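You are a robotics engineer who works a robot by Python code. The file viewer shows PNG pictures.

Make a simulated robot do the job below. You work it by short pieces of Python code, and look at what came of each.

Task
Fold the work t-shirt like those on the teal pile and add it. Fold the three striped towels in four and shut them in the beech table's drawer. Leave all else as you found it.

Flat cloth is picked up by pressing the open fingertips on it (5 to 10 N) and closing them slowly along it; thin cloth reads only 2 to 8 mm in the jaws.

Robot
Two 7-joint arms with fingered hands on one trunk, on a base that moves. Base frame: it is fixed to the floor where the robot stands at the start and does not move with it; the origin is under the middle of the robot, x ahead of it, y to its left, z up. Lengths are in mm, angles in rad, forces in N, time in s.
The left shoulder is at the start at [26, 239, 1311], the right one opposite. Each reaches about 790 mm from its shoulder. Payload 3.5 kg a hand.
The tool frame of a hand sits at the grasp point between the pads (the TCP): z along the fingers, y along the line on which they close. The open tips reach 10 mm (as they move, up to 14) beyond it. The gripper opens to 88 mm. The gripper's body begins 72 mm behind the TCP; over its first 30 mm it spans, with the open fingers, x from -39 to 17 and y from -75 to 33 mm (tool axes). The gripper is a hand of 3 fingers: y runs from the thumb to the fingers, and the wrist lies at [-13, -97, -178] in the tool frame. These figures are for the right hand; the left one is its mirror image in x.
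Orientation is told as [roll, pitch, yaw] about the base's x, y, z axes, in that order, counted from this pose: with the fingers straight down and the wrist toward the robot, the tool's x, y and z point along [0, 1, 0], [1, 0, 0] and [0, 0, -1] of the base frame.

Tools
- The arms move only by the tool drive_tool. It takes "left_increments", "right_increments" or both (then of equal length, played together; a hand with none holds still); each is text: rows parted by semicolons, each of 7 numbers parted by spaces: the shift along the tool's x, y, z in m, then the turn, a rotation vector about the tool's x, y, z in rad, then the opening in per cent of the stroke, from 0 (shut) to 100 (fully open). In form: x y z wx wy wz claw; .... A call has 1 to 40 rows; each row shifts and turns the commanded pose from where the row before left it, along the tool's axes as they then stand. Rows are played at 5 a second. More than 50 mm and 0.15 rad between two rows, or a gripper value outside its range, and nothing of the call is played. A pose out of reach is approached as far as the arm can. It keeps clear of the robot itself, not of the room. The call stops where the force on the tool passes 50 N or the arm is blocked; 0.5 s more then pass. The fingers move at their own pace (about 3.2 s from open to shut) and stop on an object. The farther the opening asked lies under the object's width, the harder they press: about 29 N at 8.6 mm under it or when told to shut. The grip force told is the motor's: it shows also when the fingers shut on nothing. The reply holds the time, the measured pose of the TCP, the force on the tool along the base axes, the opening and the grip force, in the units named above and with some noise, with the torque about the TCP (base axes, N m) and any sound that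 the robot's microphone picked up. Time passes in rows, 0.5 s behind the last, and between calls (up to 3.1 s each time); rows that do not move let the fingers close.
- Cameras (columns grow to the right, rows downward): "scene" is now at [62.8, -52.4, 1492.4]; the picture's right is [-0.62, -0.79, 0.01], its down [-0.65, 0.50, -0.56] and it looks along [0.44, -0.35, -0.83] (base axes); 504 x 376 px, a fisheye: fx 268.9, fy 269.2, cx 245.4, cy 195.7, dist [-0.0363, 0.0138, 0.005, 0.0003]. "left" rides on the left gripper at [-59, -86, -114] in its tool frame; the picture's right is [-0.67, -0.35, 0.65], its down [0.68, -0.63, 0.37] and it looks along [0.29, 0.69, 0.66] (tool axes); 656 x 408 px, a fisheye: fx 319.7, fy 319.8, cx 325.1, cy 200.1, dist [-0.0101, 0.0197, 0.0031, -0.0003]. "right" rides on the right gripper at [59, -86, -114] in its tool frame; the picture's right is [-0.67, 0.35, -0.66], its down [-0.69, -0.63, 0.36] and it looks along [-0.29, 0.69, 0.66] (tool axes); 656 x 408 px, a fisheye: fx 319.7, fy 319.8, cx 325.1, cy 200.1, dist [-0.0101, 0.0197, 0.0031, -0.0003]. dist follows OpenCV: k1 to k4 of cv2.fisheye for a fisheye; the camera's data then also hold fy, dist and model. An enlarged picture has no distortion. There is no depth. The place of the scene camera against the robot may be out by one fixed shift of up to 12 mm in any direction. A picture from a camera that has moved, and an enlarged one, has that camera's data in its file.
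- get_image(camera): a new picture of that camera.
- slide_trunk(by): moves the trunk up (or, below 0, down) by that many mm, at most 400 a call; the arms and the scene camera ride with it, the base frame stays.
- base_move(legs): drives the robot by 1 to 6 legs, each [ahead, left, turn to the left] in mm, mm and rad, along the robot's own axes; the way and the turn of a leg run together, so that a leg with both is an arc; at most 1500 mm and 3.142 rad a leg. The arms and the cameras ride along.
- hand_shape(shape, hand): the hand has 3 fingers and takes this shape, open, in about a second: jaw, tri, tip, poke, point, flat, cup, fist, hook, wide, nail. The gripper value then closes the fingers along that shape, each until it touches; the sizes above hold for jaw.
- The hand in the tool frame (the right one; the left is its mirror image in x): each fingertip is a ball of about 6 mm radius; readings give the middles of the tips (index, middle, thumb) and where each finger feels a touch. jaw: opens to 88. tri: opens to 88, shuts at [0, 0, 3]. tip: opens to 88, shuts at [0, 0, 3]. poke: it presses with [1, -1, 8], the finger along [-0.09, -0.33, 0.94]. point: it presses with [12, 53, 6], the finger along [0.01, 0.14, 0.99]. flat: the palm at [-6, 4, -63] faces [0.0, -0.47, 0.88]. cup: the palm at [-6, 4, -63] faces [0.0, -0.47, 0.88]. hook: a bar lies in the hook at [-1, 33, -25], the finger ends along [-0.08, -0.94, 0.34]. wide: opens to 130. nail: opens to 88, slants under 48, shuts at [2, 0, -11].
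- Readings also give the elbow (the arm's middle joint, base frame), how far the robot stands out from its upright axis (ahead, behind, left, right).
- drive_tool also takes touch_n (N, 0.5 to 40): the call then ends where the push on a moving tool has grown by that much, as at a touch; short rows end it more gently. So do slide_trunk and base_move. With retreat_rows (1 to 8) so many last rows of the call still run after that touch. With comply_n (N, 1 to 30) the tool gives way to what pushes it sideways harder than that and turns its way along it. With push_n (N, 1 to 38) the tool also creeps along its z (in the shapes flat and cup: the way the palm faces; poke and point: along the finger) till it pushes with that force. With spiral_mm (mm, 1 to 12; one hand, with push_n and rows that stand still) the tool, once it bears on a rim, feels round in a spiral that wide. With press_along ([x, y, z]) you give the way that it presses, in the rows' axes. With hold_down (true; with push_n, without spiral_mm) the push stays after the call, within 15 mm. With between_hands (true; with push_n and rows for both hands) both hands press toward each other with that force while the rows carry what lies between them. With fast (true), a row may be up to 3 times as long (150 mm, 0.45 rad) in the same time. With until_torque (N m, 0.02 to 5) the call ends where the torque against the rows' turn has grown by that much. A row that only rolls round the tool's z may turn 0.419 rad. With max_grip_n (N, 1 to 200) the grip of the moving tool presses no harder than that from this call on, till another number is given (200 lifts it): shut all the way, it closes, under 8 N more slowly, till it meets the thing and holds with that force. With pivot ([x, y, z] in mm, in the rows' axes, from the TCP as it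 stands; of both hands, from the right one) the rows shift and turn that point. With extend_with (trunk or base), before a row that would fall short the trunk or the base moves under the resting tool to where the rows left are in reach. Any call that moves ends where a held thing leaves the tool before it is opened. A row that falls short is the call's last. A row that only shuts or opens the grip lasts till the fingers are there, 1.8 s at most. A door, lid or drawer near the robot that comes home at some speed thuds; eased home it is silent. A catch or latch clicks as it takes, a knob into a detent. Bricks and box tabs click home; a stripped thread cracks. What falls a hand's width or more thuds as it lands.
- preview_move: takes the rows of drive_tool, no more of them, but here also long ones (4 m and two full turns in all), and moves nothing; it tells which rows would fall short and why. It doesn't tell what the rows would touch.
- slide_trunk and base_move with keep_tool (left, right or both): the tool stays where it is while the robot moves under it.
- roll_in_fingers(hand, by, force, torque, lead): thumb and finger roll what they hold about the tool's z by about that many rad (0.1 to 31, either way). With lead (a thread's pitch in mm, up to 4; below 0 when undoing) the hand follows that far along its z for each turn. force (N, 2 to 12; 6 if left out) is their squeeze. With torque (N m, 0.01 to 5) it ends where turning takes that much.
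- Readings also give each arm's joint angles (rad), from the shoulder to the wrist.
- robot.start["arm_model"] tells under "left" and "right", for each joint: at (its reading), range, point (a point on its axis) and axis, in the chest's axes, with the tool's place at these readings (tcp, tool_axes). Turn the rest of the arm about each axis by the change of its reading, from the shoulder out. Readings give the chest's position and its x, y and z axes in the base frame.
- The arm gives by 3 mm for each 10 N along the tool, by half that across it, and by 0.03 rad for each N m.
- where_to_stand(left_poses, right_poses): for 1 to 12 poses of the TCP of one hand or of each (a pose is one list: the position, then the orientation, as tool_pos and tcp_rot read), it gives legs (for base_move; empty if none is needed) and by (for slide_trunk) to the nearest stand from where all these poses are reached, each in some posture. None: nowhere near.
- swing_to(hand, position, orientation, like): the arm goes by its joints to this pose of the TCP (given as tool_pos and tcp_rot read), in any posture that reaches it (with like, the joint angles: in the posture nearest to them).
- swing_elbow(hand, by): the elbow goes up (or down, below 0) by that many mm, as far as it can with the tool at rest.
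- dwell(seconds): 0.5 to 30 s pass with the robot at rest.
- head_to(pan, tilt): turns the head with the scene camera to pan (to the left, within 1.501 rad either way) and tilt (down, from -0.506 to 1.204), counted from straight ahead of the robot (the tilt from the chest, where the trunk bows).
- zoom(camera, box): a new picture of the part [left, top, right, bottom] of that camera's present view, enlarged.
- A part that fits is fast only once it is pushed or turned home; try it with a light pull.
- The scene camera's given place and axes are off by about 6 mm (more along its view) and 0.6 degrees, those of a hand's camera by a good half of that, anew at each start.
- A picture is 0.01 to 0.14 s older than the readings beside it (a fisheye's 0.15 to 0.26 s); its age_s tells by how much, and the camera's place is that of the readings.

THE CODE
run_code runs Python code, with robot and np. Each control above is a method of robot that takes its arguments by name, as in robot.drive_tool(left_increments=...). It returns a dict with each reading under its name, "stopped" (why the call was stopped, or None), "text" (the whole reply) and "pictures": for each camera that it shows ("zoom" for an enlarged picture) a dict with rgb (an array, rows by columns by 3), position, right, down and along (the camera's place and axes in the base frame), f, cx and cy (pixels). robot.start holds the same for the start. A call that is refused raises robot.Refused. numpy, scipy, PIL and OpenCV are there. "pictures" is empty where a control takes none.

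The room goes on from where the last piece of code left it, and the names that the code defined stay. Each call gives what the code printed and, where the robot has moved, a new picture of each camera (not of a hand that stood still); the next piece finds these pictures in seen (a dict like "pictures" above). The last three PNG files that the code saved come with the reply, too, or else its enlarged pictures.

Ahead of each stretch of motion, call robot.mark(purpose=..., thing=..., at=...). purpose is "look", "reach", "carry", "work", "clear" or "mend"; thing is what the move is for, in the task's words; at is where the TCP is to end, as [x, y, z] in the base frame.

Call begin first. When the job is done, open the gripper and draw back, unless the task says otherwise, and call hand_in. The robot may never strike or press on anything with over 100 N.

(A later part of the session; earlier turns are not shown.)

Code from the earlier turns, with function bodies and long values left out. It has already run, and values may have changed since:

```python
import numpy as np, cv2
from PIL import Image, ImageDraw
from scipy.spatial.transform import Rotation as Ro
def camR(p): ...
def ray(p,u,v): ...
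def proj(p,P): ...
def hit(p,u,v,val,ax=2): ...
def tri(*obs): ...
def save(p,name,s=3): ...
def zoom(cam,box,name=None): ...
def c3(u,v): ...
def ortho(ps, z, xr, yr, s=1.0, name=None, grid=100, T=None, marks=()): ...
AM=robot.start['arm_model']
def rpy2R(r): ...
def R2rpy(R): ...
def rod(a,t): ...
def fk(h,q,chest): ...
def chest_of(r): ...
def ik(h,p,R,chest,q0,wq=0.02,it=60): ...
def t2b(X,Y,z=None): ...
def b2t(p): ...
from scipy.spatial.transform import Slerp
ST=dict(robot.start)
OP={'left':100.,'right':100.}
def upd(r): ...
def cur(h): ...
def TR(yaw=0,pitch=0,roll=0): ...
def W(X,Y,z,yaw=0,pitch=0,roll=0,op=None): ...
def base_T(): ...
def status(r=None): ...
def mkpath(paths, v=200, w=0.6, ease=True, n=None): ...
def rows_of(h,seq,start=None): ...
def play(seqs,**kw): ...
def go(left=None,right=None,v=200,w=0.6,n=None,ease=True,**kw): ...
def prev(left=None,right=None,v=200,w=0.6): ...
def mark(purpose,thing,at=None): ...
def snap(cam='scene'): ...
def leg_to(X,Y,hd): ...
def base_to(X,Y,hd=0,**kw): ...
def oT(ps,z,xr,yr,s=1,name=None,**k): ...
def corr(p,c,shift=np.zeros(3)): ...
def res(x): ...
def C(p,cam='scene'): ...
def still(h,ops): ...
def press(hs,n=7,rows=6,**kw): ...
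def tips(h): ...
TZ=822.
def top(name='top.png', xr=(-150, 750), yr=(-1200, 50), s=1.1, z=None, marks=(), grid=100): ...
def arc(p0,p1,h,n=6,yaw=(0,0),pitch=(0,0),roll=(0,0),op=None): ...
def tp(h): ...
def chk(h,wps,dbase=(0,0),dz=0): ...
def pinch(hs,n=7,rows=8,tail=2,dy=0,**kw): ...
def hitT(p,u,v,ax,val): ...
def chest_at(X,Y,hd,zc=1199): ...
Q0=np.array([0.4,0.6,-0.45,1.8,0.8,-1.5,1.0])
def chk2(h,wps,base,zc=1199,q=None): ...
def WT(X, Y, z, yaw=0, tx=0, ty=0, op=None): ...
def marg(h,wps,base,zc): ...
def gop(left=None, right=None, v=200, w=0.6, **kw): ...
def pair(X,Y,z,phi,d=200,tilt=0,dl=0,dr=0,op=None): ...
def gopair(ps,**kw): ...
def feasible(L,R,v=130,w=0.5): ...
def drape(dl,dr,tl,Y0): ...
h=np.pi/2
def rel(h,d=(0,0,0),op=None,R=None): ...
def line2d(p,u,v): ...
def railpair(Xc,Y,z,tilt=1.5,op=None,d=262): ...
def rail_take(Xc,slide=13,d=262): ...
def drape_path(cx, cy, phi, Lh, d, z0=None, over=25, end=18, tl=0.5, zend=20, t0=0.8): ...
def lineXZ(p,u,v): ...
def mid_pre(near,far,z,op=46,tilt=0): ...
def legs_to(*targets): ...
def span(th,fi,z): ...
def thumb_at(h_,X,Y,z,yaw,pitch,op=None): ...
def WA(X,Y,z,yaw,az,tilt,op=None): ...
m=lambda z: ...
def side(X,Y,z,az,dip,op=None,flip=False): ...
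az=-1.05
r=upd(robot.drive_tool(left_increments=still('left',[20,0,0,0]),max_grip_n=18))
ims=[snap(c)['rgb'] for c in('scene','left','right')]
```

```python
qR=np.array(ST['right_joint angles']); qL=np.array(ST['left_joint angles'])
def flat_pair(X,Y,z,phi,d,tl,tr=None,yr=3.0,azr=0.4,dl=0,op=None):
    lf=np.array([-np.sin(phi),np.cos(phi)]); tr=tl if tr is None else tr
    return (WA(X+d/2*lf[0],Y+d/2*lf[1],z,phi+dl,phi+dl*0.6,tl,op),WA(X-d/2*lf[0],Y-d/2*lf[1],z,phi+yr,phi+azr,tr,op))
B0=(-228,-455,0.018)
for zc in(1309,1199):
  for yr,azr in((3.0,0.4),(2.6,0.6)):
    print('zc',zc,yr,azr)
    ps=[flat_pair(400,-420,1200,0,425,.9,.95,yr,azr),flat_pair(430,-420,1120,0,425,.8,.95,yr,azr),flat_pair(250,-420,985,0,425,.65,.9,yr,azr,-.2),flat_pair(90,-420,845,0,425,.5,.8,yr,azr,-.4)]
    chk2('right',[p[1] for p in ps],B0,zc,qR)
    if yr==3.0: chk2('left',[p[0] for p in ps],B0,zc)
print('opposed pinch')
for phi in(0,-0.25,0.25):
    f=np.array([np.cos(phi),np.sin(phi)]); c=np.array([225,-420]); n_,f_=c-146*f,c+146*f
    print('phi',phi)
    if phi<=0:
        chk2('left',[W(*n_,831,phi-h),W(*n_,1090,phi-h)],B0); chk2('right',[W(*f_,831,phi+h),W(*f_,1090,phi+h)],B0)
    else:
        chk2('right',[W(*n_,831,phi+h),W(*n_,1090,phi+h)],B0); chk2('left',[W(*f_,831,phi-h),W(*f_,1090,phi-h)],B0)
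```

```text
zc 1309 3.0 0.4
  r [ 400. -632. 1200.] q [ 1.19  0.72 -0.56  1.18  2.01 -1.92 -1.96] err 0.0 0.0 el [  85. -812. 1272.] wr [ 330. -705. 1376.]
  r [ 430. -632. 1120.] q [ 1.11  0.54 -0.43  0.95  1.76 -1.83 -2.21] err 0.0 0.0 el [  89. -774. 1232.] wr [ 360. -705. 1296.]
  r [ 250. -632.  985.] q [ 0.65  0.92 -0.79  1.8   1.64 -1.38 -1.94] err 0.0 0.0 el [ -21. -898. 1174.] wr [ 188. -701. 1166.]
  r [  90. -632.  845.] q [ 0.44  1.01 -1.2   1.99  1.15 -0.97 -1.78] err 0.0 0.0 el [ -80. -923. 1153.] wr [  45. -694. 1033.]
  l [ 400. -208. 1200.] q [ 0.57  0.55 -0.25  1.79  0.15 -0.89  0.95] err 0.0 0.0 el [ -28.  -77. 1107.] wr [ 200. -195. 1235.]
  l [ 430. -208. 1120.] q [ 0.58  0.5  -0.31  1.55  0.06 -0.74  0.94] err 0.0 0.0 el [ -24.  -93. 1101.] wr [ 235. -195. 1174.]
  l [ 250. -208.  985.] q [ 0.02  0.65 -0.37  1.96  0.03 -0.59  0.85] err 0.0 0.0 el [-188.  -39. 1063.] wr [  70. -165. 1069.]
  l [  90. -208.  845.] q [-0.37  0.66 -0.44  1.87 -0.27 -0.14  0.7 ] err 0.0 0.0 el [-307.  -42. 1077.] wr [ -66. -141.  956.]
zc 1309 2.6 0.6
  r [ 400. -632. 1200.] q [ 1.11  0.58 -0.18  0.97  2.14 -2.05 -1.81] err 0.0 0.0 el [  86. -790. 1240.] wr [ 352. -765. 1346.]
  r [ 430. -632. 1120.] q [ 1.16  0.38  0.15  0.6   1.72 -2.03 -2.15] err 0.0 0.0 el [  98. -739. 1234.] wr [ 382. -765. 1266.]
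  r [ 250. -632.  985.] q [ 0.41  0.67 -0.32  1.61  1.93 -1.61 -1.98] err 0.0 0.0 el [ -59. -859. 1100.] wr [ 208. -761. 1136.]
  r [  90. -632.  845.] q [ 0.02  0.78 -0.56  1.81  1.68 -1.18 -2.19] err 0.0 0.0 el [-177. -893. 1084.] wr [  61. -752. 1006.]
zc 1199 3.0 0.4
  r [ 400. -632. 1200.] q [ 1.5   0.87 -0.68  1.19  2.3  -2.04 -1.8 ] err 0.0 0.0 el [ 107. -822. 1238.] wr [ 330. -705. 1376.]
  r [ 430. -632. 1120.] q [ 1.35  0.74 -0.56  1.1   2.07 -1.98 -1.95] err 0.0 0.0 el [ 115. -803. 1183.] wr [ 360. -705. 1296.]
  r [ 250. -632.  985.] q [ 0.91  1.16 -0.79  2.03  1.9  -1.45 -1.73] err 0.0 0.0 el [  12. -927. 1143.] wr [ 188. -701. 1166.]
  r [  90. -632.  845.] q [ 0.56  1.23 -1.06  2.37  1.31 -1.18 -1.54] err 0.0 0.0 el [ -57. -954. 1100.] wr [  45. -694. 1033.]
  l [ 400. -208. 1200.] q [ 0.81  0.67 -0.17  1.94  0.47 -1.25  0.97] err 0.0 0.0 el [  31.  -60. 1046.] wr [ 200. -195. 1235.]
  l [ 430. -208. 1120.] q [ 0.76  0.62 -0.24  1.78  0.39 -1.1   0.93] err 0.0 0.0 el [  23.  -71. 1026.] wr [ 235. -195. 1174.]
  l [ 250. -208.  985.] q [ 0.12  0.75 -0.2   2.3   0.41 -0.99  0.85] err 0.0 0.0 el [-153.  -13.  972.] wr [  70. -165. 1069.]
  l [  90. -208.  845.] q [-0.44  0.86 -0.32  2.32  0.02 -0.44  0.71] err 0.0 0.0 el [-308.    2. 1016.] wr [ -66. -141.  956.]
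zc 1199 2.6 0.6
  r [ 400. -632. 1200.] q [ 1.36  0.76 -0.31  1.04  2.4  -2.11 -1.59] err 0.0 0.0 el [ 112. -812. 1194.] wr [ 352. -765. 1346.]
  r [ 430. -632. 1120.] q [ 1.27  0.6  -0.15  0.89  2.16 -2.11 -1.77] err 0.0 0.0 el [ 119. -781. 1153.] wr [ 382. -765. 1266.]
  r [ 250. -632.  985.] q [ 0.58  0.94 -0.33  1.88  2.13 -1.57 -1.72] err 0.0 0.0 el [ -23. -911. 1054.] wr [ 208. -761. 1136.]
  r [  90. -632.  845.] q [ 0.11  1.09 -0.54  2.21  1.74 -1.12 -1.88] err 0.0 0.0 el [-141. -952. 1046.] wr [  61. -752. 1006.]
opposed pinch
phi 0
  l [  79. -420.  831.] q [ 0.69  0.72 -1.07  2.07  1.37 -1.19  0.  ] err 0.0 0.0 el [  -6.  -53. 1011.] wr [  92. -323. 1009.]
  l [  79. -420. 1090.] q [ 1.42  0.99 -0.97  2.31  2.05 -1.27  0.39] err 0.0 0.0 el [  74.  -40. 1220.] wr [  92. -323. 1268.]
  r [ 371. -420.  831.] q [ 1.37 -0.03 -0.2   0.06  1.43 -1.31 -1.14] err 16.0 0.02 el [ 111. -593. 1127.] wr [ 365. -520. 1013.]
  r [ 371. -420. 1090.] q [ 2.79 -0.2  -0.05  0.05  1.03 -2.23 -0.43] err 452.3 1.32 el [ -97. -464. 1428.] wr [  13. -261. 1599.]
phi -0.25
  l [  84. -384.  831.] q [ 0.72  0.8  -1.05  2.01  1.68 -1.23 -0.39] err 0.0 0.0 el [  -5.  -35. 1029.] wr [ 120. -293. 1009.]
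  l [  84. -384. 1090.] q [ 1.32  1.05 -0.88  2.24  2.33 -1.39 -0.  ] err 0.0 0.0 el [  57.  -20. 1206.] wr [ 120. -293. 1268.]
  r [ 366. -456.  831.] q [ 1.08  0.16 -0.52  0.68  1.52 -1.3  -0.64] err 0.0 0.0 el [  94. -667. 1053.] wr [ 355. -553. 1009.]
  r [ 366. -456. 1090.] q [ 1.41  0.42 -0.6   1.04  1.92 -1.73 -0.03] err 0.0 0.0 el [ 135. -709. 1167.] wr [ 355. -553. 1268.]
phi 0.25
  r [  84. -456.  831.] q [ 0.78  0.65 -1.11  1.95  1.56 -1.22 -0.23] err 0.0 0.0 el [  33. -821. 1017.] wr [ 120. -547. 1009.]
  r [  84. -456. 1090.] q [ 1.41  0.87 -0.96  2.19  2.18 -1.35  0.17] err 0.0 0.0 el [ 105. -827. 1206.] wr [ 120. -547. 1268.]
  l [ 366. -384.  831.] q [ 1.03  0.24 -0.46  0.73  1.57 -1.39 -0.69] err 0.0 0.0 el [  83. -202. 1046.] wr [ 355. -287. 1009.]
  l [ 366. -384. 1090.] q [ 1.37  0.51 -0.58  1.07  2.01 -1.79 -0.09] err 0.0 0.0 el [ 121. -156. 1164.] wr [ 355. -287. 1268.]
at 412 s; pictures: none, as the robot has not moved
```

```python
PH=-0.2; f=np.array([np.cos(PH),np.sin(PH)]); lf=np.array([-np.sin(PH),np.cos(PH)]); CC=np.array([245,-400.])
q=CC+f*185
hang=flat_pair(q[0],q[1],1185,PH,424,.9,.95,3.1,0.45,-0.15)
print([b2t(x[0]).round() for x in hang])
Rl0=cur('left')[1]; sl=Slerp([0,1],Ro.from_matrix([Rl0,hang[0][1]])); Rr0=cur('right')[1]; sr=Slerp([0,1],Ro.from_matrix([Rr0,hang[1][1]]))
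L=[(t2b(335,-335,1045),sl(.3).as_matrix(),None),(t2b(385,-262,1125),sl(.6).as_matrix(),None),(t2b(440,-232,1172),sl(.85).as_matrix(),None),hang[0]]
R=[(t2b(285,-540,1402),sr(.2).as_matrix(),None),(t2b(315,-592,1370),sr(.5).as_matrix(),None),(t2b(355,-628,1280),sr(.8).as_matrix(),None),hang[1]]
seq=mkpath({'left':L,'right':R},130,0.5); print([round(np.linalg.norm(a[0]-b[0])) for a,b in zip(seq['left'],seq['right'])])
print(feasible(L,R))
```

```text
[array([ 468., -229., 1185.]), array([ 384., -645., 1185.])]
[426, 421, 417, 415, 415, 414, 414, 414, 416, 417, 417, 417, 419, 420, 421, 423, 424, 424]
(True, 18, 'every row is in reach')
at 412 s; pictures: scene
```

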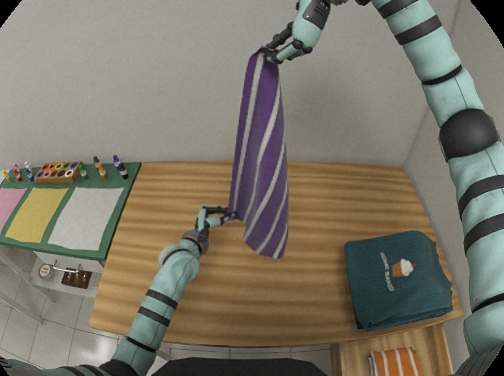

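```python
mark('work','purple striped towel',hang[0][0])
r=gop(L,R,v=130,w=0.5); status(r)
p=snap(); Image.fromarray(p['rgb']).resize((1008,752),Image.LANCZOS).save('s.png')
```

```text
> left joints allow a turn about the tool's z of: [1.745, -2.967]
  > right joints allow a turn about the tool's z of: [2.618, -3.491]
  > stops so far: 1
L T [ 468.9 -228.5 1185.1] rpy [ 0.08 -0.9  -0.39] F [-0.6, 3.0, -1.1] w 0.0 g 18.1 q [ 0.84  0.77 -0.6   1.35  0.48 -0.28  0.66] el [  15.  -47. 1190.]
R T [ 384.6 -643.2 1184.5] rpy [-0.59  0.8   2.65] F [0.2, -2.2, -3.1] w 1.8 g 22.4 q [ 1.03  0.58 -0.27  1.35  1.82 -2.18 -1.71] el [  73. -797. 1217.]
t 416.6 base [-227.717 -454.575    0.018] chest [-249. -455. 1309.] bow 0.02 trunk [-383.0, 72.0] out [720.0, 250.0, 480.0, 420.0]
at 417 s; pictures: scene, right, left, s.png
```

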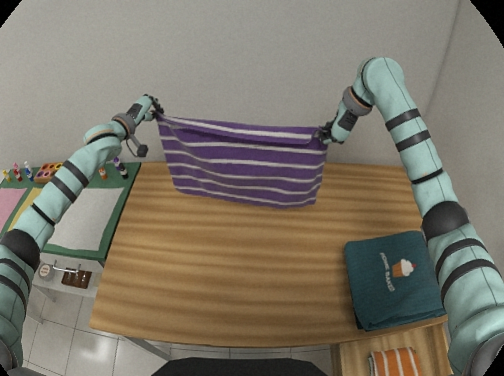

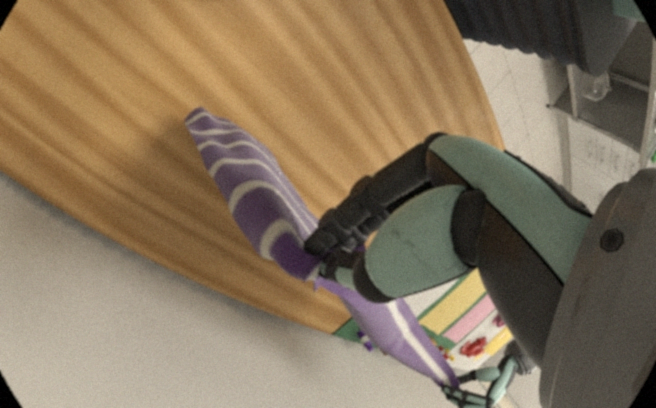

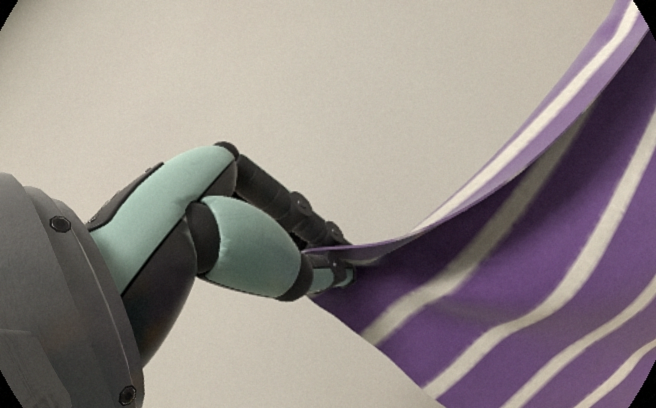

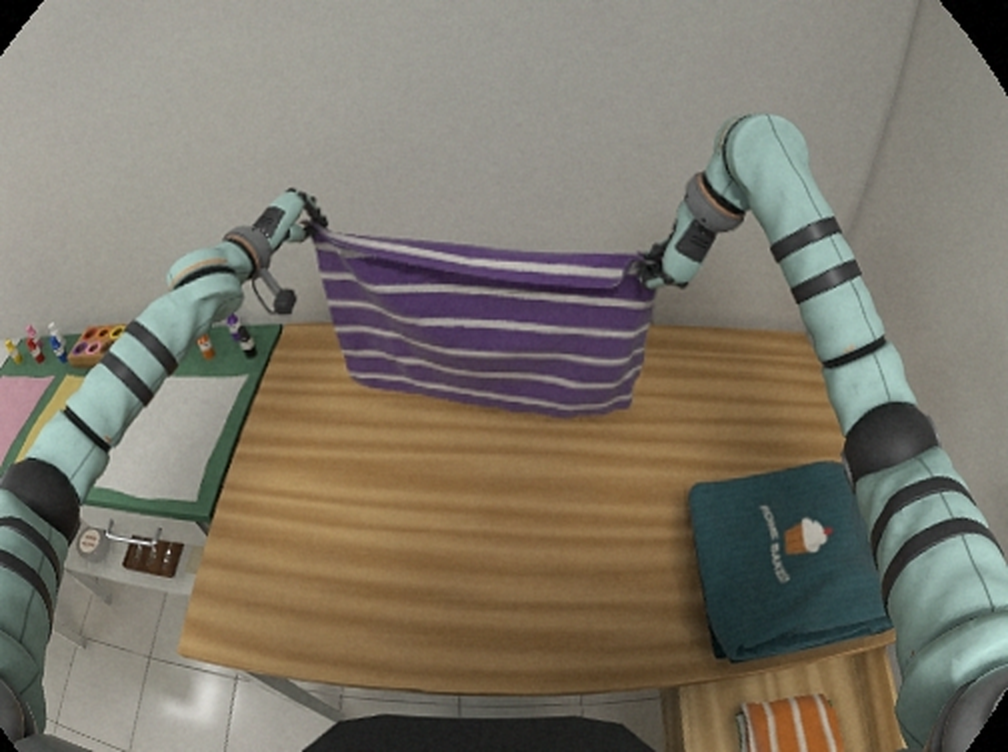

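```python
z=zoom('scene',[140,85,360,225],'z.png'); p=C(snap())
A=tp('left');B=tp('right')
for uv in[(176,191),(315,203),(280,208),(230,201)]:
    a=b2t(np.array(p['position'])); b=hitT(p,*uv,2,800.); b=np.array(b); d=b-a
    n=np.array([f[0],f[1],0]); t=((A-a)@n)/(d@n); print(uv,(a+t*d).round())
```

```text
(176, 191) [ 470. -223.  884.]
(315, 203) [ 381. -661.  931.]
(280, 208) [ 401. -562.  884.]
(230, 201) [ 433. -406.  879.]
at 419 s; pictures: z.png
```

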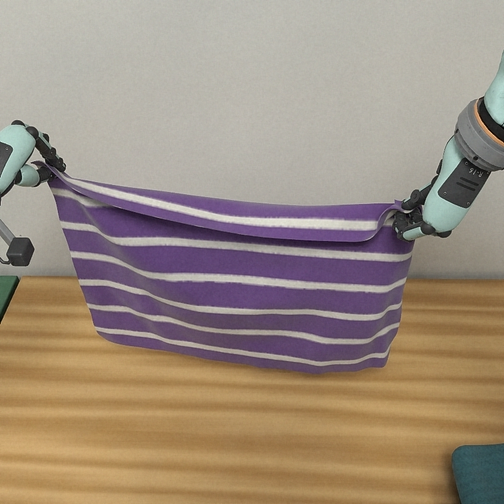

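```python
def fp(sl_,sr_,zl,zr,tl,tr,dl,d=424,op=None):
    a=CC+f*sl_+lf*d/2; b=CC+f*sr_-lf*d/2
    return (WA(a[0],a[1],TZ+zl,PH+dl,PH+dl*0.7,tl,op),WA(b[0],b[1],TZ+zr,PH+3.1,PH+0.45,tr,op))
ps=[fp(180,182,300,275,.9,.95,-.15),fp(30,45,175,165,.8,.9,-.2),fp(-122,-92,62,66,.72,.82,-.3,423),fp(-148,-110,28,32,.7,.8,-.3,424)]
print([round(np.linalg.norm(a[0]-b[0])) for a,b in ps])
mark('work','purple striped towel',ps[-1][0][0])
r=gopair(ps,v=150); status(r)
z=zoom('scene',[110,170,360,360],'z.png')
```

```text
[425, 424, 424, 426]
  > left joints allow a turn about the tool's z of: [3.665, -1.222]
  > right joints allow a turn about the tool's z of: [2.094, -3.84]
  > stops so far: 1
L T [ 143.1 -163.7  849.8] rpy [ 0.08 -0.7  -0.53] F [-0.2, -0.3, 0.6] w 0.0 g 18.2 q [-0.19  0.78 -0.48  1.57  0.05  0.37  0.29] el [-253.  -13. 1086.]
R T [  95.  -585.9  855.5] rpy [-0.45  0.68  2.73] F [0.9, -4.1, -2.1] w 1.7 g 22.0 q [-0.02  0.41 -0.54  1.99  1.05 -1.72 -1.83] el [-191. -803. 1027.]
t 423.7 base [-227.717 -454.575    0.018] chest [-252. -455. 1308.] bow 0.02 trunk [-383.0, 72.0] out [390.0, 250.0, 520.0, 420.0]
at 424 s; pictures: scene, right, left, z.png
```

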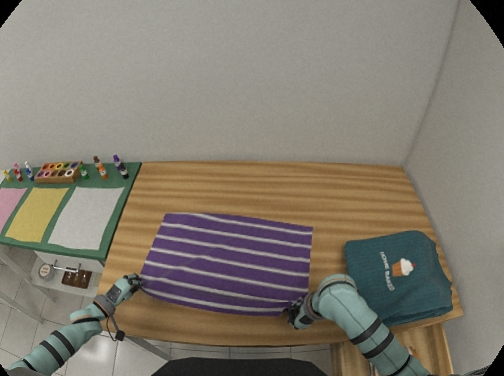

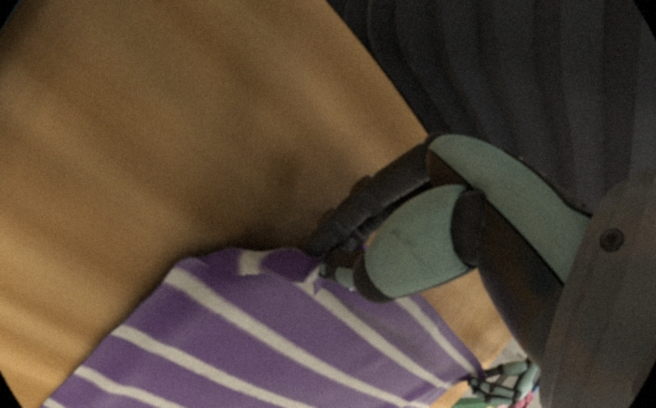

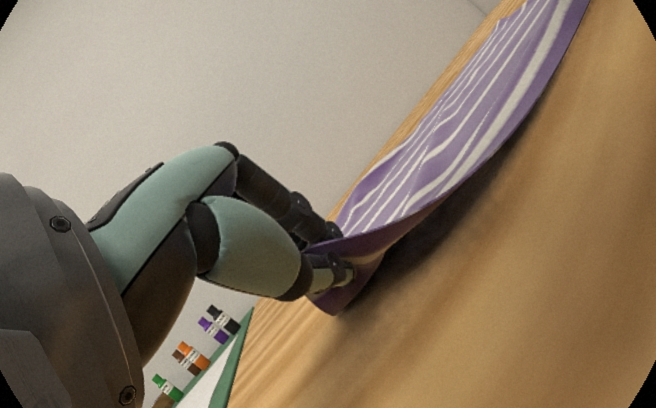

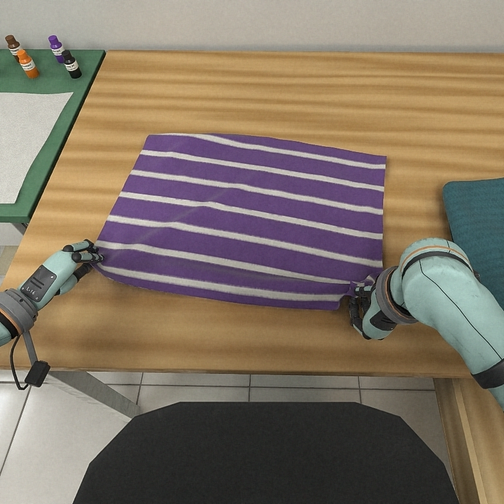

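```python
mark('clear','purple striped towel',t2b(95,-120,960))
r=gop([rel('left',(-6,2,0),34)],[rel('right',(-3,-2,0),36)],n=6)
L=[rel('left',(-28,14,14),40),WA(95,-125,905,-0.7,-0.6,0.6,44),WA(80,-150,960,-1.1,-0.9,0.35,46)]
R=[rel('right',(-5,-12,30),40),WA(100,-620,935,2.6,0.3,0.6,44),WA(170,-670,990,2.0,0.3,0.35,46)]
r=gop(L,R,v=140,w=0.6); status(r)
ps=top('top.png',(-30,520),(-740,-60),1.5,grid=50)
```

```text
> left joints allow a turn about the tool's z of: [3.665, -2.793]
  > right joints allow a turn about the tool's z of: [1.92, -4.189]
  > stops so far: 1
L T [  81.  -149.8  960. ] rpy [ 0.07 -0.35 -1.11] F [1.2, 1.7, -0.7] w 39.8 g 0.1 q [ 0.25  1.57 -1.02  2.   -0.22  0.41  0.87] el [-173.   85. 1292.]
R T [ 170.1 -670.4  989.3] rpy [-0.35  0.05  2.  ] F [-1.5, -1.9, -1.8] w 38.8 g 0.1 q [ 0.29  0.68 -0.19  1.85  1.98 -1.9  -0.96] el [ -96. -874. 1090.]
t 429.3 base [-227.717 -454.575    0.018] chest [-251. -455. 1308.] bow 0.02 trunk [-383.0, 72.0] out [440.0, 250.0, 600.0, 500.0]
at 429 s; pictures: scene, right, left, top.png
```

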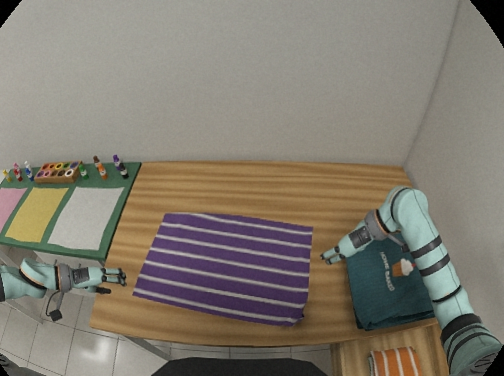

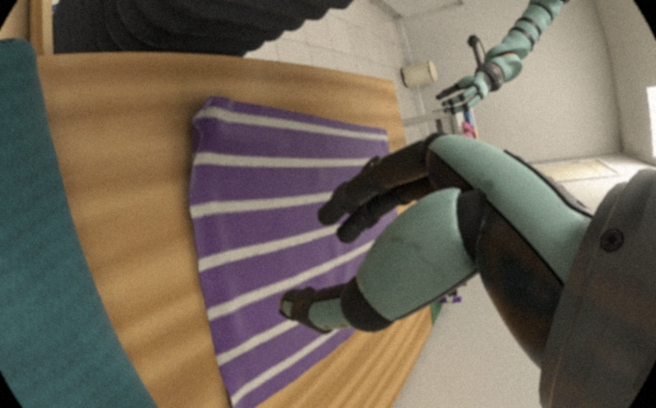

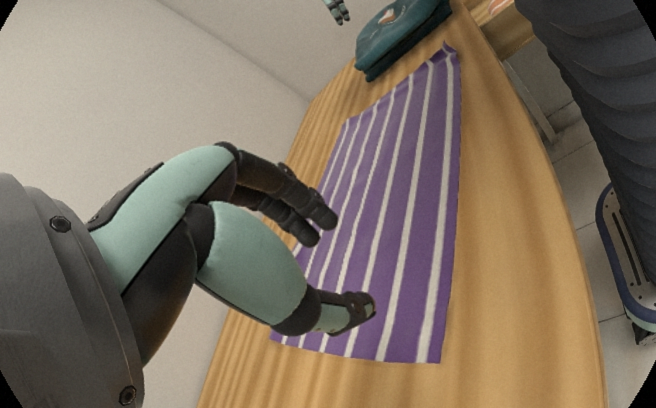

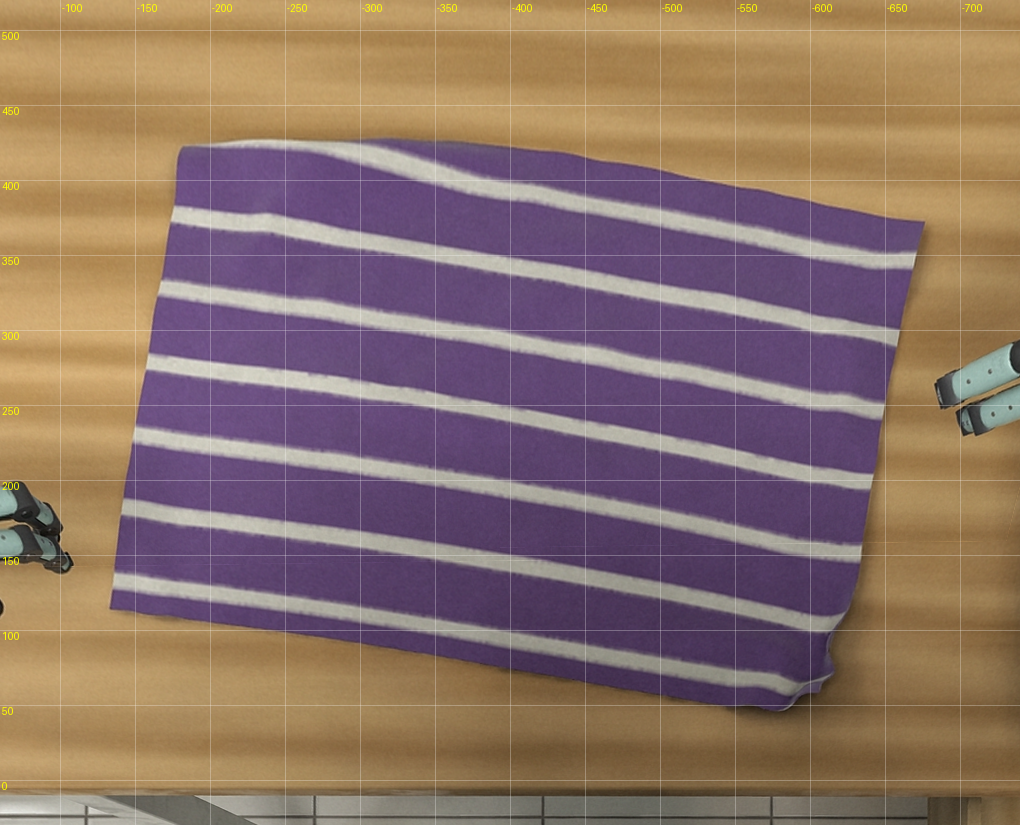

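```python
ne=np.array([76,-373.]); fe=np.array([419,-430.]); u=(fe-ne)/np.linalg.norm(fe-ne); PH=np.arctan2(u[1],u[0]); print(PH)
nP=ne+u*30; fP=fe-u*30; print(nP,fP,np.linalg.norm(fP-nP))
def opp(dY,z,d=None,ty=0,op=None,dX=0):
    # opposed hands on the midline; dY shifts along the towel's long axis (left +); ty leans the fingers toward -Y (ty>0)
    lf=np.array([-u[1],u[0]]); M=(nP+fP)/2+lf*dY+u*dX; d=np.linalg.norm(fP-nP) if d is None else d
    a=M-u*d/2; b=M+u*d/2
    return (WA(a[0],a[1],z,PH-h,PH-h,ty,op),WA(b[0],b[1],z,PH+h,PH-h,ty,op))
for B in[(-228,-455,0.018),(-228,-455,0.15),(-215,-440,0.12),(-228,-420,0.12)]:
    print(B)
    P=[opp(0,831),opp(0,1090),opp(-150,1050,dX=-10),opp(105,845,ty=0.3,dX=-10),opp(150,1050,dX=-10),opp(-105,845,ty=-0.3,dX=-10)]
    chk2('left',[p[0] for p in P],B); chk2('right',[p[1] for p in P],B)
```

```text
-0.16467586421108898
[ 105.594 -377.918] [ 389.406 -425.082] 287.7038970158373
(-228, -455, 0.018)
  l [ 106. -378.  831.] q [ 0.71  0.8  -1.01  1.97  1.67 -1.22 -0.37] err 0.0 0.0 el [  -6.  -34. 1029.] wr [ 134. -284. 1009.]
  l [ 106. -378. 1090.] q [ 1.3   1.06 -0.87  2.19  2.3  -1.4   0.03] err 0.0 0.0 el [  54.  -16. 1204.] wr [ 134. -284. 1268.]
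  l [  71. -524. 1050.] q [ 1.48  0.6  -1.12  2.09  1.89 -1.24  0.36] err 0.0 0.0 el [ 122. -147. 1190.] wr [ 100. -431. 1228.]
  l [ 113. -273.  845.] q [ 0.34  0.91 -0.53  1.83  2.22 -1.42 -0.93] err 0.0 0.0 el [ -98.   12. 1014.] wr [ 149. -132.  986.]
  l [ 120. -228. 1050.] q [ 0.83  1.4  -0.57  2.12  2.54 -1.54 -0.45] err 0.0 0.0 el [ -56.   63. 1187.] wr [ 149. -135. 1228.]
  l [  79. -480.  845.] q [ 1.13  0.45 -1.36  1.9   1.51 -1.41  0.29] err 0.0 0.0 el [  89. -156. 1068.] wr [  98. -443. 1044.]
  r [ 389. -425.  831.] q [ 1.37 -0.03 -0.25  0.05  1.43 -1.19 -1.05] err 17.3 0.02 el [ 112. -594. 1126.] wr [ 366. -525. 1012.]
  r [ 389. -425. 1090.] q [ 2.84 -0.14 -0.08  0.05  1.   -1.97 -0.4 ] err 506.9 1.23 el [-108. -476. 1445.] wr [  -5. -286. 1634.]
  r [ 355. -571. 1050.] q [-0.21  2.55  1.62  0.05  1.54 -1.26 -2.98] err 902.1 2.31 el [-121. -838. 1454.] wr [  -62. -1010.  1677.]
  r [ 397. -320.  845.] q [ 2.95  2.55  1.86  0.05  1.59 -1.32 -2.98] err 1317.1 2.02 el [-216. -952. 1104.] wr [ -256. -1223.  1018.]
  r [ 404. -275. 1050.] q [ 2.95  2.55  2.07  0.05  1.6  -1.2  -2.98] err 1341.9 1.85 el [-211. -953. 1105.] wr [ -252. -1224.  1019.]
  r [ 362. -527.  845.] q [ 2.95  2.55  2.08  0.05  1.44 -1.19 -2.98] err 1138.8 2.06 el [-210. -953. 1105.] wr [ -252. -1224.  1019.]
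(-228, -455, 0.15)
  l [ 106. -378.  831.] q [ 0.8   0.65 -1.06  1.84  1.73 -1.29 -0.43] err 0.0 0.0 el [ -27.  -47. 1023.] wr [ 134. -284. 1009.]
  l [ 106. -378. 1090.] q [ 1.37  0.88 -0.92  2.07  2.32 -1.46 -0.02] err 0.0 0.0 el [  34.  -25. 1196.] wr [ 134. -284. 1268.]
  l [  71. -524. 1050.] q [ 1.5   0.45 -1.12  1.97  1.94 -1.28  0.25] err 0.0 0.0 el [  91. -147. 1184.] wr [ 100. -431. 1228.]
  l [ 113. -273.  845.] q [ 0.51  0.79 -0.64  1.71  2.22 -1.51 -0.9 ] err 0.0 0.0 el [-107.   -4. 1004.] wr [ 149. -132.  986.]
  l [ 120. -228. 1050.] q [ 1.07  1.22 -0.78  2.01  2.53 -1.59 -0.45] err 0.0 0.0 el [ -62.   55. 1181.] wr [ 149. -135. 1228.]
  l [  79. -480.  845.] q [ 1.18  0.32 -1.38  1.78  1.57 -1.4   0.18] err 0.0 0.0 el [  60. -159. 1070.] wr [  98. -443. 1044.]
  r [ 389. -425.  831.] q [ 1.09  0.19 -0.38  0.58  1.49 -1.34 -0.73] err 0.0 0.0 el [ 126. -634. 1060.] wr [ 386. -523. 1009.]
  r [ 389. -425. 1090.] q [ 1.38  0.47 -0.51  0.98  1.91 -1.79 -0.08] err 0.0 0.0 el [ 166. -676. 1165.] wr [ 386. -523. 1268.]
  r [ 355. -571. 1050.] q [ 1.1   0.9  -0.58  1.39  2.15 -1.69 -0.16] err 0.0 0.0 el [ 124. -822. 1141.] wr [ 352. -669. 1228.]
  r [ 397. -320.  845.] q [ 1.33 -0.   -0.74  0.39  1.42 -1.32 -0.39] err 50.7 0.06 el [ 121. -550. 1108.] wr [ 349. -387. 1045.]
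  r [ 404. -275. 1050.] q [ 1.61  0.   -0.15  0.35  1.32 -1.52 -0.38] err 19.9 0.04 el [ 135. -535. 1199.] wr [ 378. -385. 1226.]
  r [ 362. -527.  845.] q [ 0.71  0.39 -0.12  1.06  1.76 -1.52 -0.8 ] err 0.0 0.0 el [  71. -735.  990.] wr [ 351. -672.  986.]
(-215, -440, 0.12)
  l [ 106. -378.  831.] q [ 0.79  0.67 -1.08  1.91  1.66 -1.26 -0.35] err 0.0 0.0 el [  -7.  -34. 1021.] wr [ 134. -284. 1009.]
  l [ 106. -378. 1090.] q [ 1.38  0.89 -0.93  2.13  2.27 -1.41  0.05] err 0.0 0.0 el [  58.  -16. 1200.] wr [ 134. -284. 1268.]
  l [  71. -524. 1050.] q [ 1.53  0.44 -1.15  2.    1.89 -1.25  0.33] err 0.0 0.0 el [ 115. -146. 1190.] wr [ 100. -431. 1228.]
  l [ 113. -273.  845.] q [ 0.46  0.83 -0.66  1.8   2.18 -1.42 -0.89] err 0.0 0.0 el [ -96.   17. 1006.] wr [ 149. -132.  986.]
  l [ 120. -228. 1050.] q [ 1.03  1.26 -0.75  2.1   2.49 -1.53 -0.41] err 0.0 0.0 el [ -46.   71. 1183.] wr [ 149. -135. 1228.]
  l [  79. -480.  845.] q [ 1.18  0.31 -1.4   1.81  1.53 -1.4   0.26] err 0.0 0.0 el [  82. -157. 1070.] wr [  98. -443. 1044.]
  r [ 389. -425.  831.] q [ 1.04  0.23 -0.46  0.71  1.54 -1.35 -0.67] err 0.0 0.0 el [ 128. -643. 1048.] wr [ 386. -523. 1009.]
  r [ 389. -425. 1090.] q [ 1.37  0.5  -0.57  1.06  1.97 -1.77 -0.06] err 0.0 0.0 el [ 172. -684. 1164.] wr [ 386. -523. 1268.]
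  r [ 355. -571. 1050.] q [ 1.1   0.92 -0.6   1.43  2.18 -1.68 -0.17] err 0.0 0.0 el [ 123. -822. 1143.] wr [ 352. -669. 1228.]
  r [ 397. -320.  845.] q [ 1.31  0.   -0.73  0.45  1.43 -1.35 -0.38] err 39.8 0.05 el [ 131. -548. 1103.] wr [ 359. -383. 1047.]
  r [ 404. -275. 1050.] q [ 1.61 -0.03 -0.04  0.35  1.24 -1.57 -0.39] err 10.7 0.02 el [ 142. -524. 1199.] wr [ 389. -380. 1227.]
  r [ 362. -527.  845.] q [ 0.69  0.4  -0.14  1.1   1.79 -1.53 -0.79] err 0.0 0.0 el [  70. -733.  986.] wr [ 351. -672.  986.]
(-228, -420, 0.12)
  l [ 106. -378.  831.] q [ 0.83  0.6  -1.09  1.84  1.66 -1.27 -0.34] err 0.0 0.0 el [  -7.  -34. 1019.] wr [ 134. -284. 1009.]
  l [ 106. -378. 1090.] q [ 1.41  0.81 -0.94  2.06  2.25 -1.43  0.06] err 0.0 0.0 el [  59.  -16. 1197.] wr [ 134. -284. 1268.]
  l [  71. -524. 1050.] q [ 1.53  0.37 -1.14  1.9   1.9  -1.27  0.3 ] err 0.0 0.0 el [ 104. -147. 1186.] wr [ 100. -431. 1228.]
  l [ 113. -273.  845.] q [ 0.51  0.77 -0.68  1.77  2.14 -1.42 -0.86] err 0.0 0.0 el [ -92.   23. 1000.] wr [ 149. -132.  986.]
  l [ 120. -228. 1050.] q [ 1.09  1.19 -0.8   2.06  2.45 -1.53 -0.36] err 0.0 0.0 el [ -37.   78. 1179.] wr [ 149. -135. 1228.]
  l [  79. -480.  845.] q [ 1.2   0.24 -1.39  1.71  1.56 -1.4   0.22] err 0.0 0.0 el [  71. -158. 1070.] wr [  98. -443. 1044.]
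  r [ 389. -425.  831.] q [ 1.07  0.22 -0.36  0.61  1.52 -1.39 -0.75] err 0.0 0.0 el [ 120. -620. 1057.] wr [ 386. -523. 1009.]
  r [ 389. -425. 1090.] q [ 1.37  0.5  -0.51  1.    1.96 -1.82 -0.11] err 0.0 0.0 el [ 158. -665. 1165.] wr [ 386. -523. 1268.]
  r [ 355. -571. 1050.] q [ 1.09  0.92 -0.56  1.35  2.2  -1.74 -0.22] err 0.0 0.0 el [ 111. -800. 1142.] wr [ 352. -669. 1228.]
  r [ 397. -320.  845.] q [ 1.32  0.01 -0.68  0.39  1.4  -1.36 -0.44] err 41.5 0.05 el [ 120. -531. 1108.] wr [ 358. -380. 1046.]
  r [ 404. -275. 1050.] q [ 1.58  0.   -0.03  0.39  1.26 -1.6  -0.4 ] err 12.9 0.03 el [ 134. -516. 1194.] wr [ 386. -381. 1227.]
  r [ 362. -527.  845.] q [ 0.73  0.38 -0.05  1.01  1.78 -1.61 -0.84] err 0.0 0.0 el [  66. -708.  993.] wr [ 351. -672.  986.]
at 429 s; pictures: none, as the robot has not moved
```

```python
mark('reach','purple striped towel',t2b(fP[0],fP[1],837))
r=base_to(-226,-432,0.17); print(r['stopped'])
r=upd(robot.slide_trunk(by=-110,keep_tool='both')); status(r)
ps=top('top.png',(-30,520),(-740,-60),1.5,grid=50,marks=[(nP[0],nP[1]),(fP[0],fP[1])])
P=[opp(0,900,op=50),opp(0,838,op=50)]
print(feasible([p[0] for p in P],[p[1] for p in P]))
```

```text
None
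  > stops so far: 1
L T [ 32.8 -84.7 961. ] rpy [ 0.08 -0.35 -0.96] F [-1.9, 0.6, 0.0] w 39.8 g 0.1 q [ 0.26  2.   -0.87  2.28  0.19  0.49  0.66] el [-248.   92. 1304.]
R T [ 199.8 -585.4  990.1] rpy [-0.35  0.05  2.15] F [-0.3, -1.6, -1.9] w 38.8 g 0.0 q [ 0.47  0.93 -0.13  2.08  2.26 -1.92 -0.66] el [  21. -865. 1041.]
t 433.3 base [-223.328 -430.272    0.173] chest [-227. -432. 1198.] bow 0.09 trunk [-272.0, 182.0] out [440.0, 250.0, 590.0, 550.0]
(True, 16, 'every row is in reach')
at 433 s; pictures: scene, right, left, top.png
```

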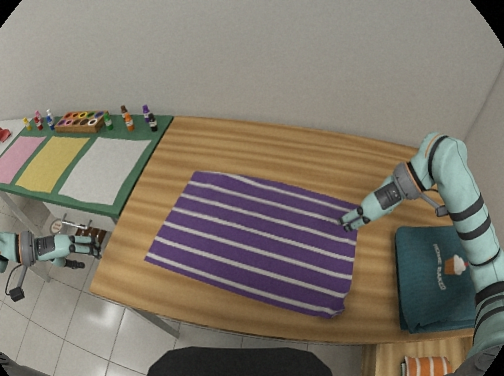

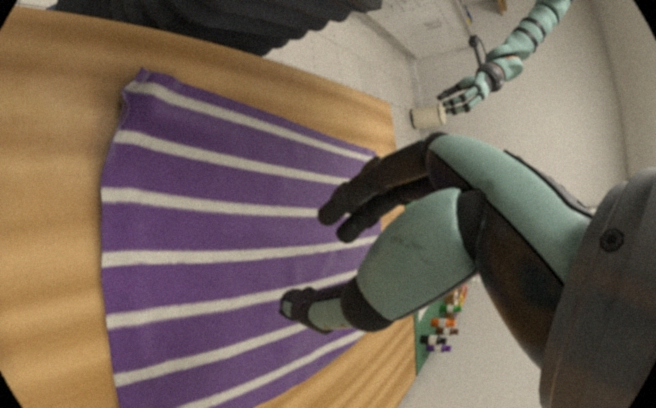

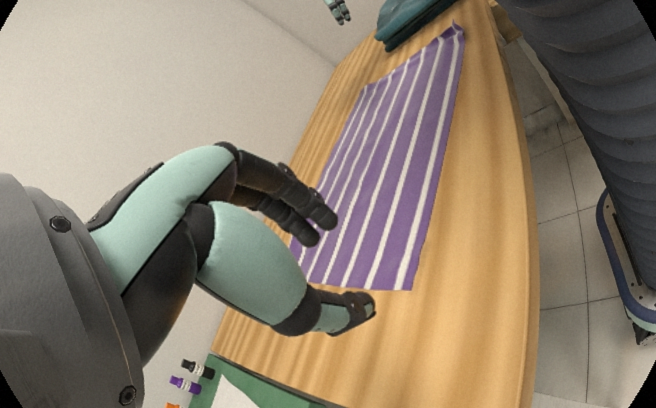

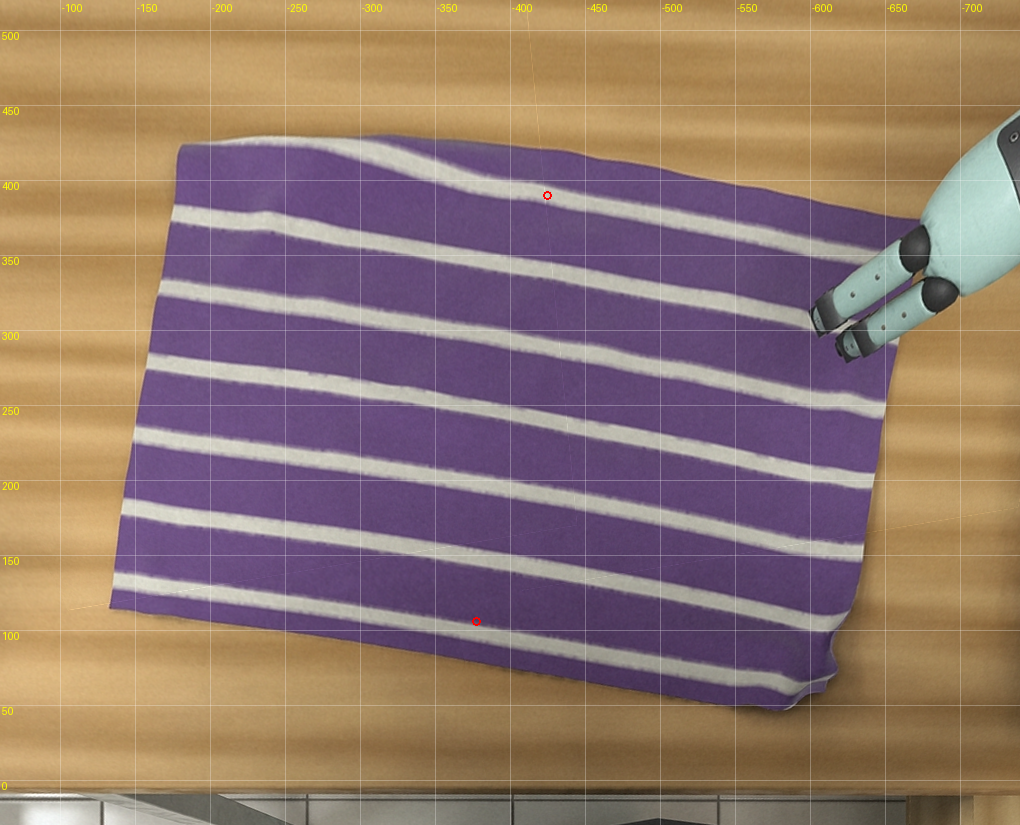

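```python
P=[opp(0,885,op=50),opp(0,838,op=50)]
r=gopair(P,v=170,w=0.6)
r=press(['left','right'],7,8); status(r)
mark('work','purple striped towel',t2b(fP[0],fP[1],831))
r=pinch(['left','right'],7,10,2,max_grip_n=18); status(r)
```

```text
> left joints allow a turn about the tool's z of: [3.665, -0.698]
  > right joints allow a turn about the tool's z of: [2.443, -0.175]
  > stops so far: 1
L T [ 104.8 -378.   830.3] rpy [ 0.   -0.   -1.73] F [0.7, 2.3, 9.7] w 43.3 g 0.1 q [ 1.14  0.69 -1.46  1.83 -1.83  0.88  2.22] el [  24.  -31. 1094.]
R T [ 389.2 -424.5  830.2] rpy [-0.   -0.    1.41] F [-1.4, -2.6, 7.5] w 44.2 g 0.0 q [ 1.01  0.29 -0.42  0.76  1.55 -1.38 -0.65] el [ 125. -642. 1042.]
t 439.3 base [-223.328 -430.272    0.173] chest [-227. -433. 1196.] bow 0.09 trunk [-272.0, 182.0] out [640.0, 250.0, 420.0, 340.0]
STOPPED: stopped in row 2 (left hand): the held thing left the tool; the commanded pose is now the measured one
  > left joints allow a turn about the tool's z of: [3.665, -0.698]
  > right joints allow a turn about the tool's z of: [2.443, -0.175]
  > stops so far: 1
  > stopped in row 2 (left hand): the held thing left the tool; the commanded pose is now the measured one
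L T [ 105.4 -377.4  830.4] rpy [ 0.   -0.   -1.73] F [-0.9, 1.2, 3.7] w 38.4 g 0.1 q [ 1.15  0.69 -1.46  1.84 -1.84  0.88  2.23] el [  24.  -31. 1095.]
R T [ 390.1 -423.1  829.5] rpy [ 0.   -0.01  1.41] F [-2.0, -1.1, 1.0] w 20.2 g 5.0 q [ 1.01  0.29 -0.42  0.76  1.55 -1.38 -0.65] el [ 125. -642. 1042.]
t 440.7 base [-223.328 -430.272    0.173] chest [-225. -432. 1196.] bow 0.09 trunk [-272.0, 182.0] out [640.0, 250.0, 420.0, 340.0]
at 441 s; pictures: scene, right, left
```

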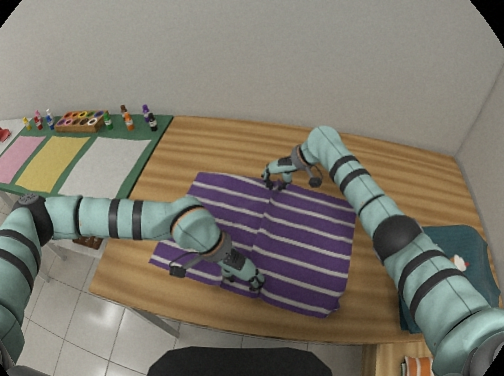

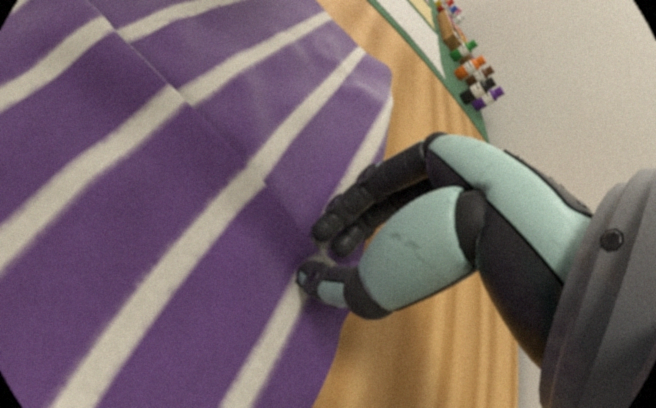

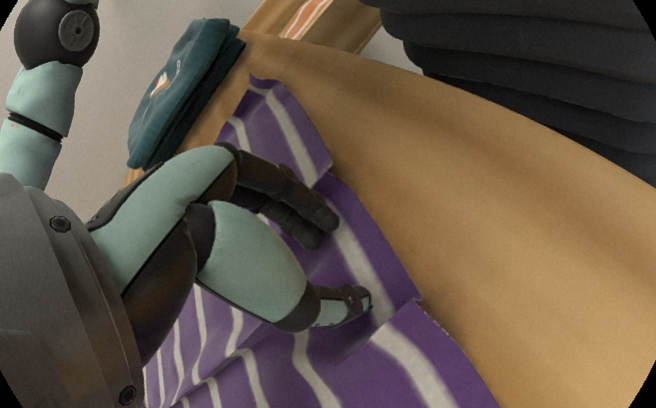

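```python
OP['left']=44.; OP['right']=23.
r=press(['left','right'],7,4); status(r)
if not r['stopped']:
    r=pinch(['left','right'],7,10,2,max_grip_n=18); status(r)
```

```text
> left joints allow a turn about the tool's z of: [3.665, -0.698]
  > right joints allow a turn about the tool's z of: [2.443, -0.175]
  > stops so far: 1
L T [ 105.1 -378.5  830.5] rpy [ 0.   -0.01 -1.73] F [-1.2, 0.7, 7.1] w 33.9 g 0.1 q [ 1.14  0.68 -1.45  1.83 -1.84  0.88  2.22] el [  24.  -32. 1094.]
R T [ 390.2 -422.7  830.2] rpy [ 0.   -0.01  1.4 ] F [-2.3, -1.2, 7.8] w 21.6 g 0.1 q [ 1.02  0.29 -0.42  0.74  1.55 -1.37 -0.66] el [ 125. -640. 1043.]
t 442.2 base [-223.424 -430.297    0.173] chest [-227. -433. 1196.] bow 0.09 trunk [-272.0, 182.0] out [640.0, 250.0, 420.0, 340.0]
STOPPED: stopped in row 2 (left hand): the held thing left the tool; the commanded pose is now the measured one
  > left joints allow a turn about the tool's z of: [3.665, -0.698]
  > right joints allow a turn about the tool's z of: [2.443, -0.175]
  > stops so far: 1
  > stopped in row 2 (left hand): the held thing left the tool; the commanded pose is now the measured one
L T [ 106.  -378.   830.5] rpy [ 0.   -0.   -1.73] F [-0.4, 1.4, 3.1] w 30.9 g 0.0 q [ 1.15  0.68 -1.46  1.83 -1.84  0.88  2.23] el [  24.  -32. 1095.]
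R T [ 390.7 -421.6  829.7] rpy [ 0.   -0.01  1.4 ] F [-2.3, -1.7, 1.8] w 9.9 g 2.5 q [ 1.01  0.29 -0.42  0.75  1.55 -1.37 -0.66] el [ 125. -641. 1042.]
t 443.9 base [-223.328 -430.272    0.173] chest [-225. -432. 1196.] bow 0.09 trunk [-272.0, 182.0] out [640.0, 250.0, 420.0, 340.0]
at 444 s; pictures: scene, right, left
```

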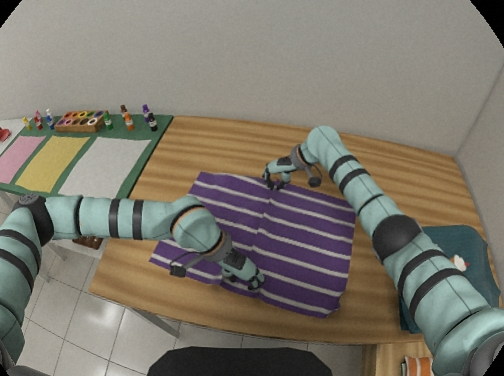

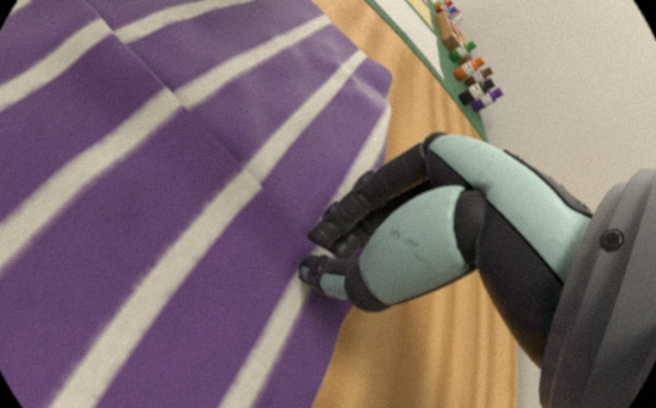

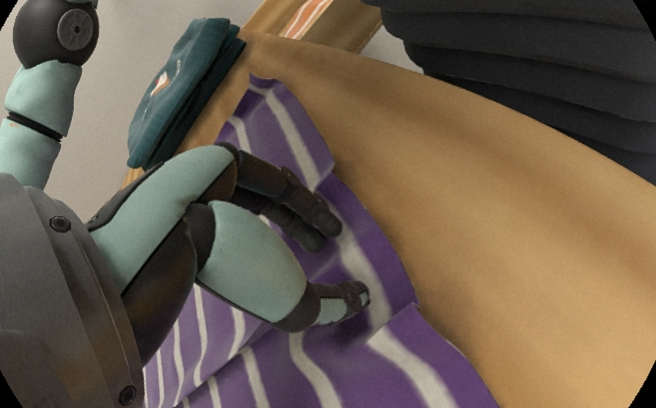

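```python
print(r['text'])
a=zoom('left',[240,150,460,370])['rgb']; b=zoom('right',[220,150,440,370])['rgb']
Image.fromarray(np.hstack([a,b])).save('z.png')
zoom('scene',[140,150,370,330],'z2.png');
```

```text
clock: 443.9
left_tool_pos: [709.8, 73.5, 830.5]
left_tcp_rot: [0.002, -0.004, -1.988]
left_force: [-0.4, 1.4, 3.1]
left_mean force: [-1.53, 0.68, 5.0]
left_wrist_torque: [-0.26, -0.02, -0.02]
left_gripper_width: 30.9
left_grip_force: 0.0
left_shape: jaw
left_fingertips: [[-4.9, 23.5, 4.1], [8.8, 22.3, 2.6], [0.2, -22.2, 1.4]]
left_joint angles: [1.147, 0.684, -1.456, 1.834, -1.84, 0.885, 2.229]
left_elbow: [718.0, 429.0, 1095.0]
right_tool_pos: [974.2, -40.8, 829.7]
right_tcp_rot: [0.0, -0.011, 1.148]
right_force: [-2.3, -1.7, 1.8]
right_mean force: [-2.51, -0.39, 4.95]
right_wrist_torque: [0.31, -0.33, -0.16]
right_gripper_width: 9.9
right_grip_force: 2.5
right_shape: jaw
right_fingertips: [[3.7, 8.6, 2.7], [-8.5, 10.0, 3.2], [0.7, -8.4, 2.5]]
right_joint angles: [1.011, 0.288, -0.415, 0.752, 1.552, -1.374, -0.656]
right_elbow: [662.0, -186.0, 1042.0]
left joints allow a turn about the tool's z of: [3.665, -0.698]
right joints allow a turn about the tool's z of: [2.443, -0.175]
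trunk travel left (down, up): [-272.0, 182.0]
robot x, y, heading: [378.0, 106.3, -0.083]
stands out: [640.0, 250.0, 420.0, 340.0]
chest position: [376.0, 104.7, 1196.4]
chest axes: [[0.9919, -0.0875, -0.0919], [0.0878, 0.9961, -0.0002], [0.0916, -0.0078, 0.9958]]
head pan, tilt: [-0.002, 0.798]
stops so far: 1
stopped in row 2 (left hand): the held thing left the tool; the commanded pose is now the measured one
at 444 s; pictures: z.png, z2.png
```

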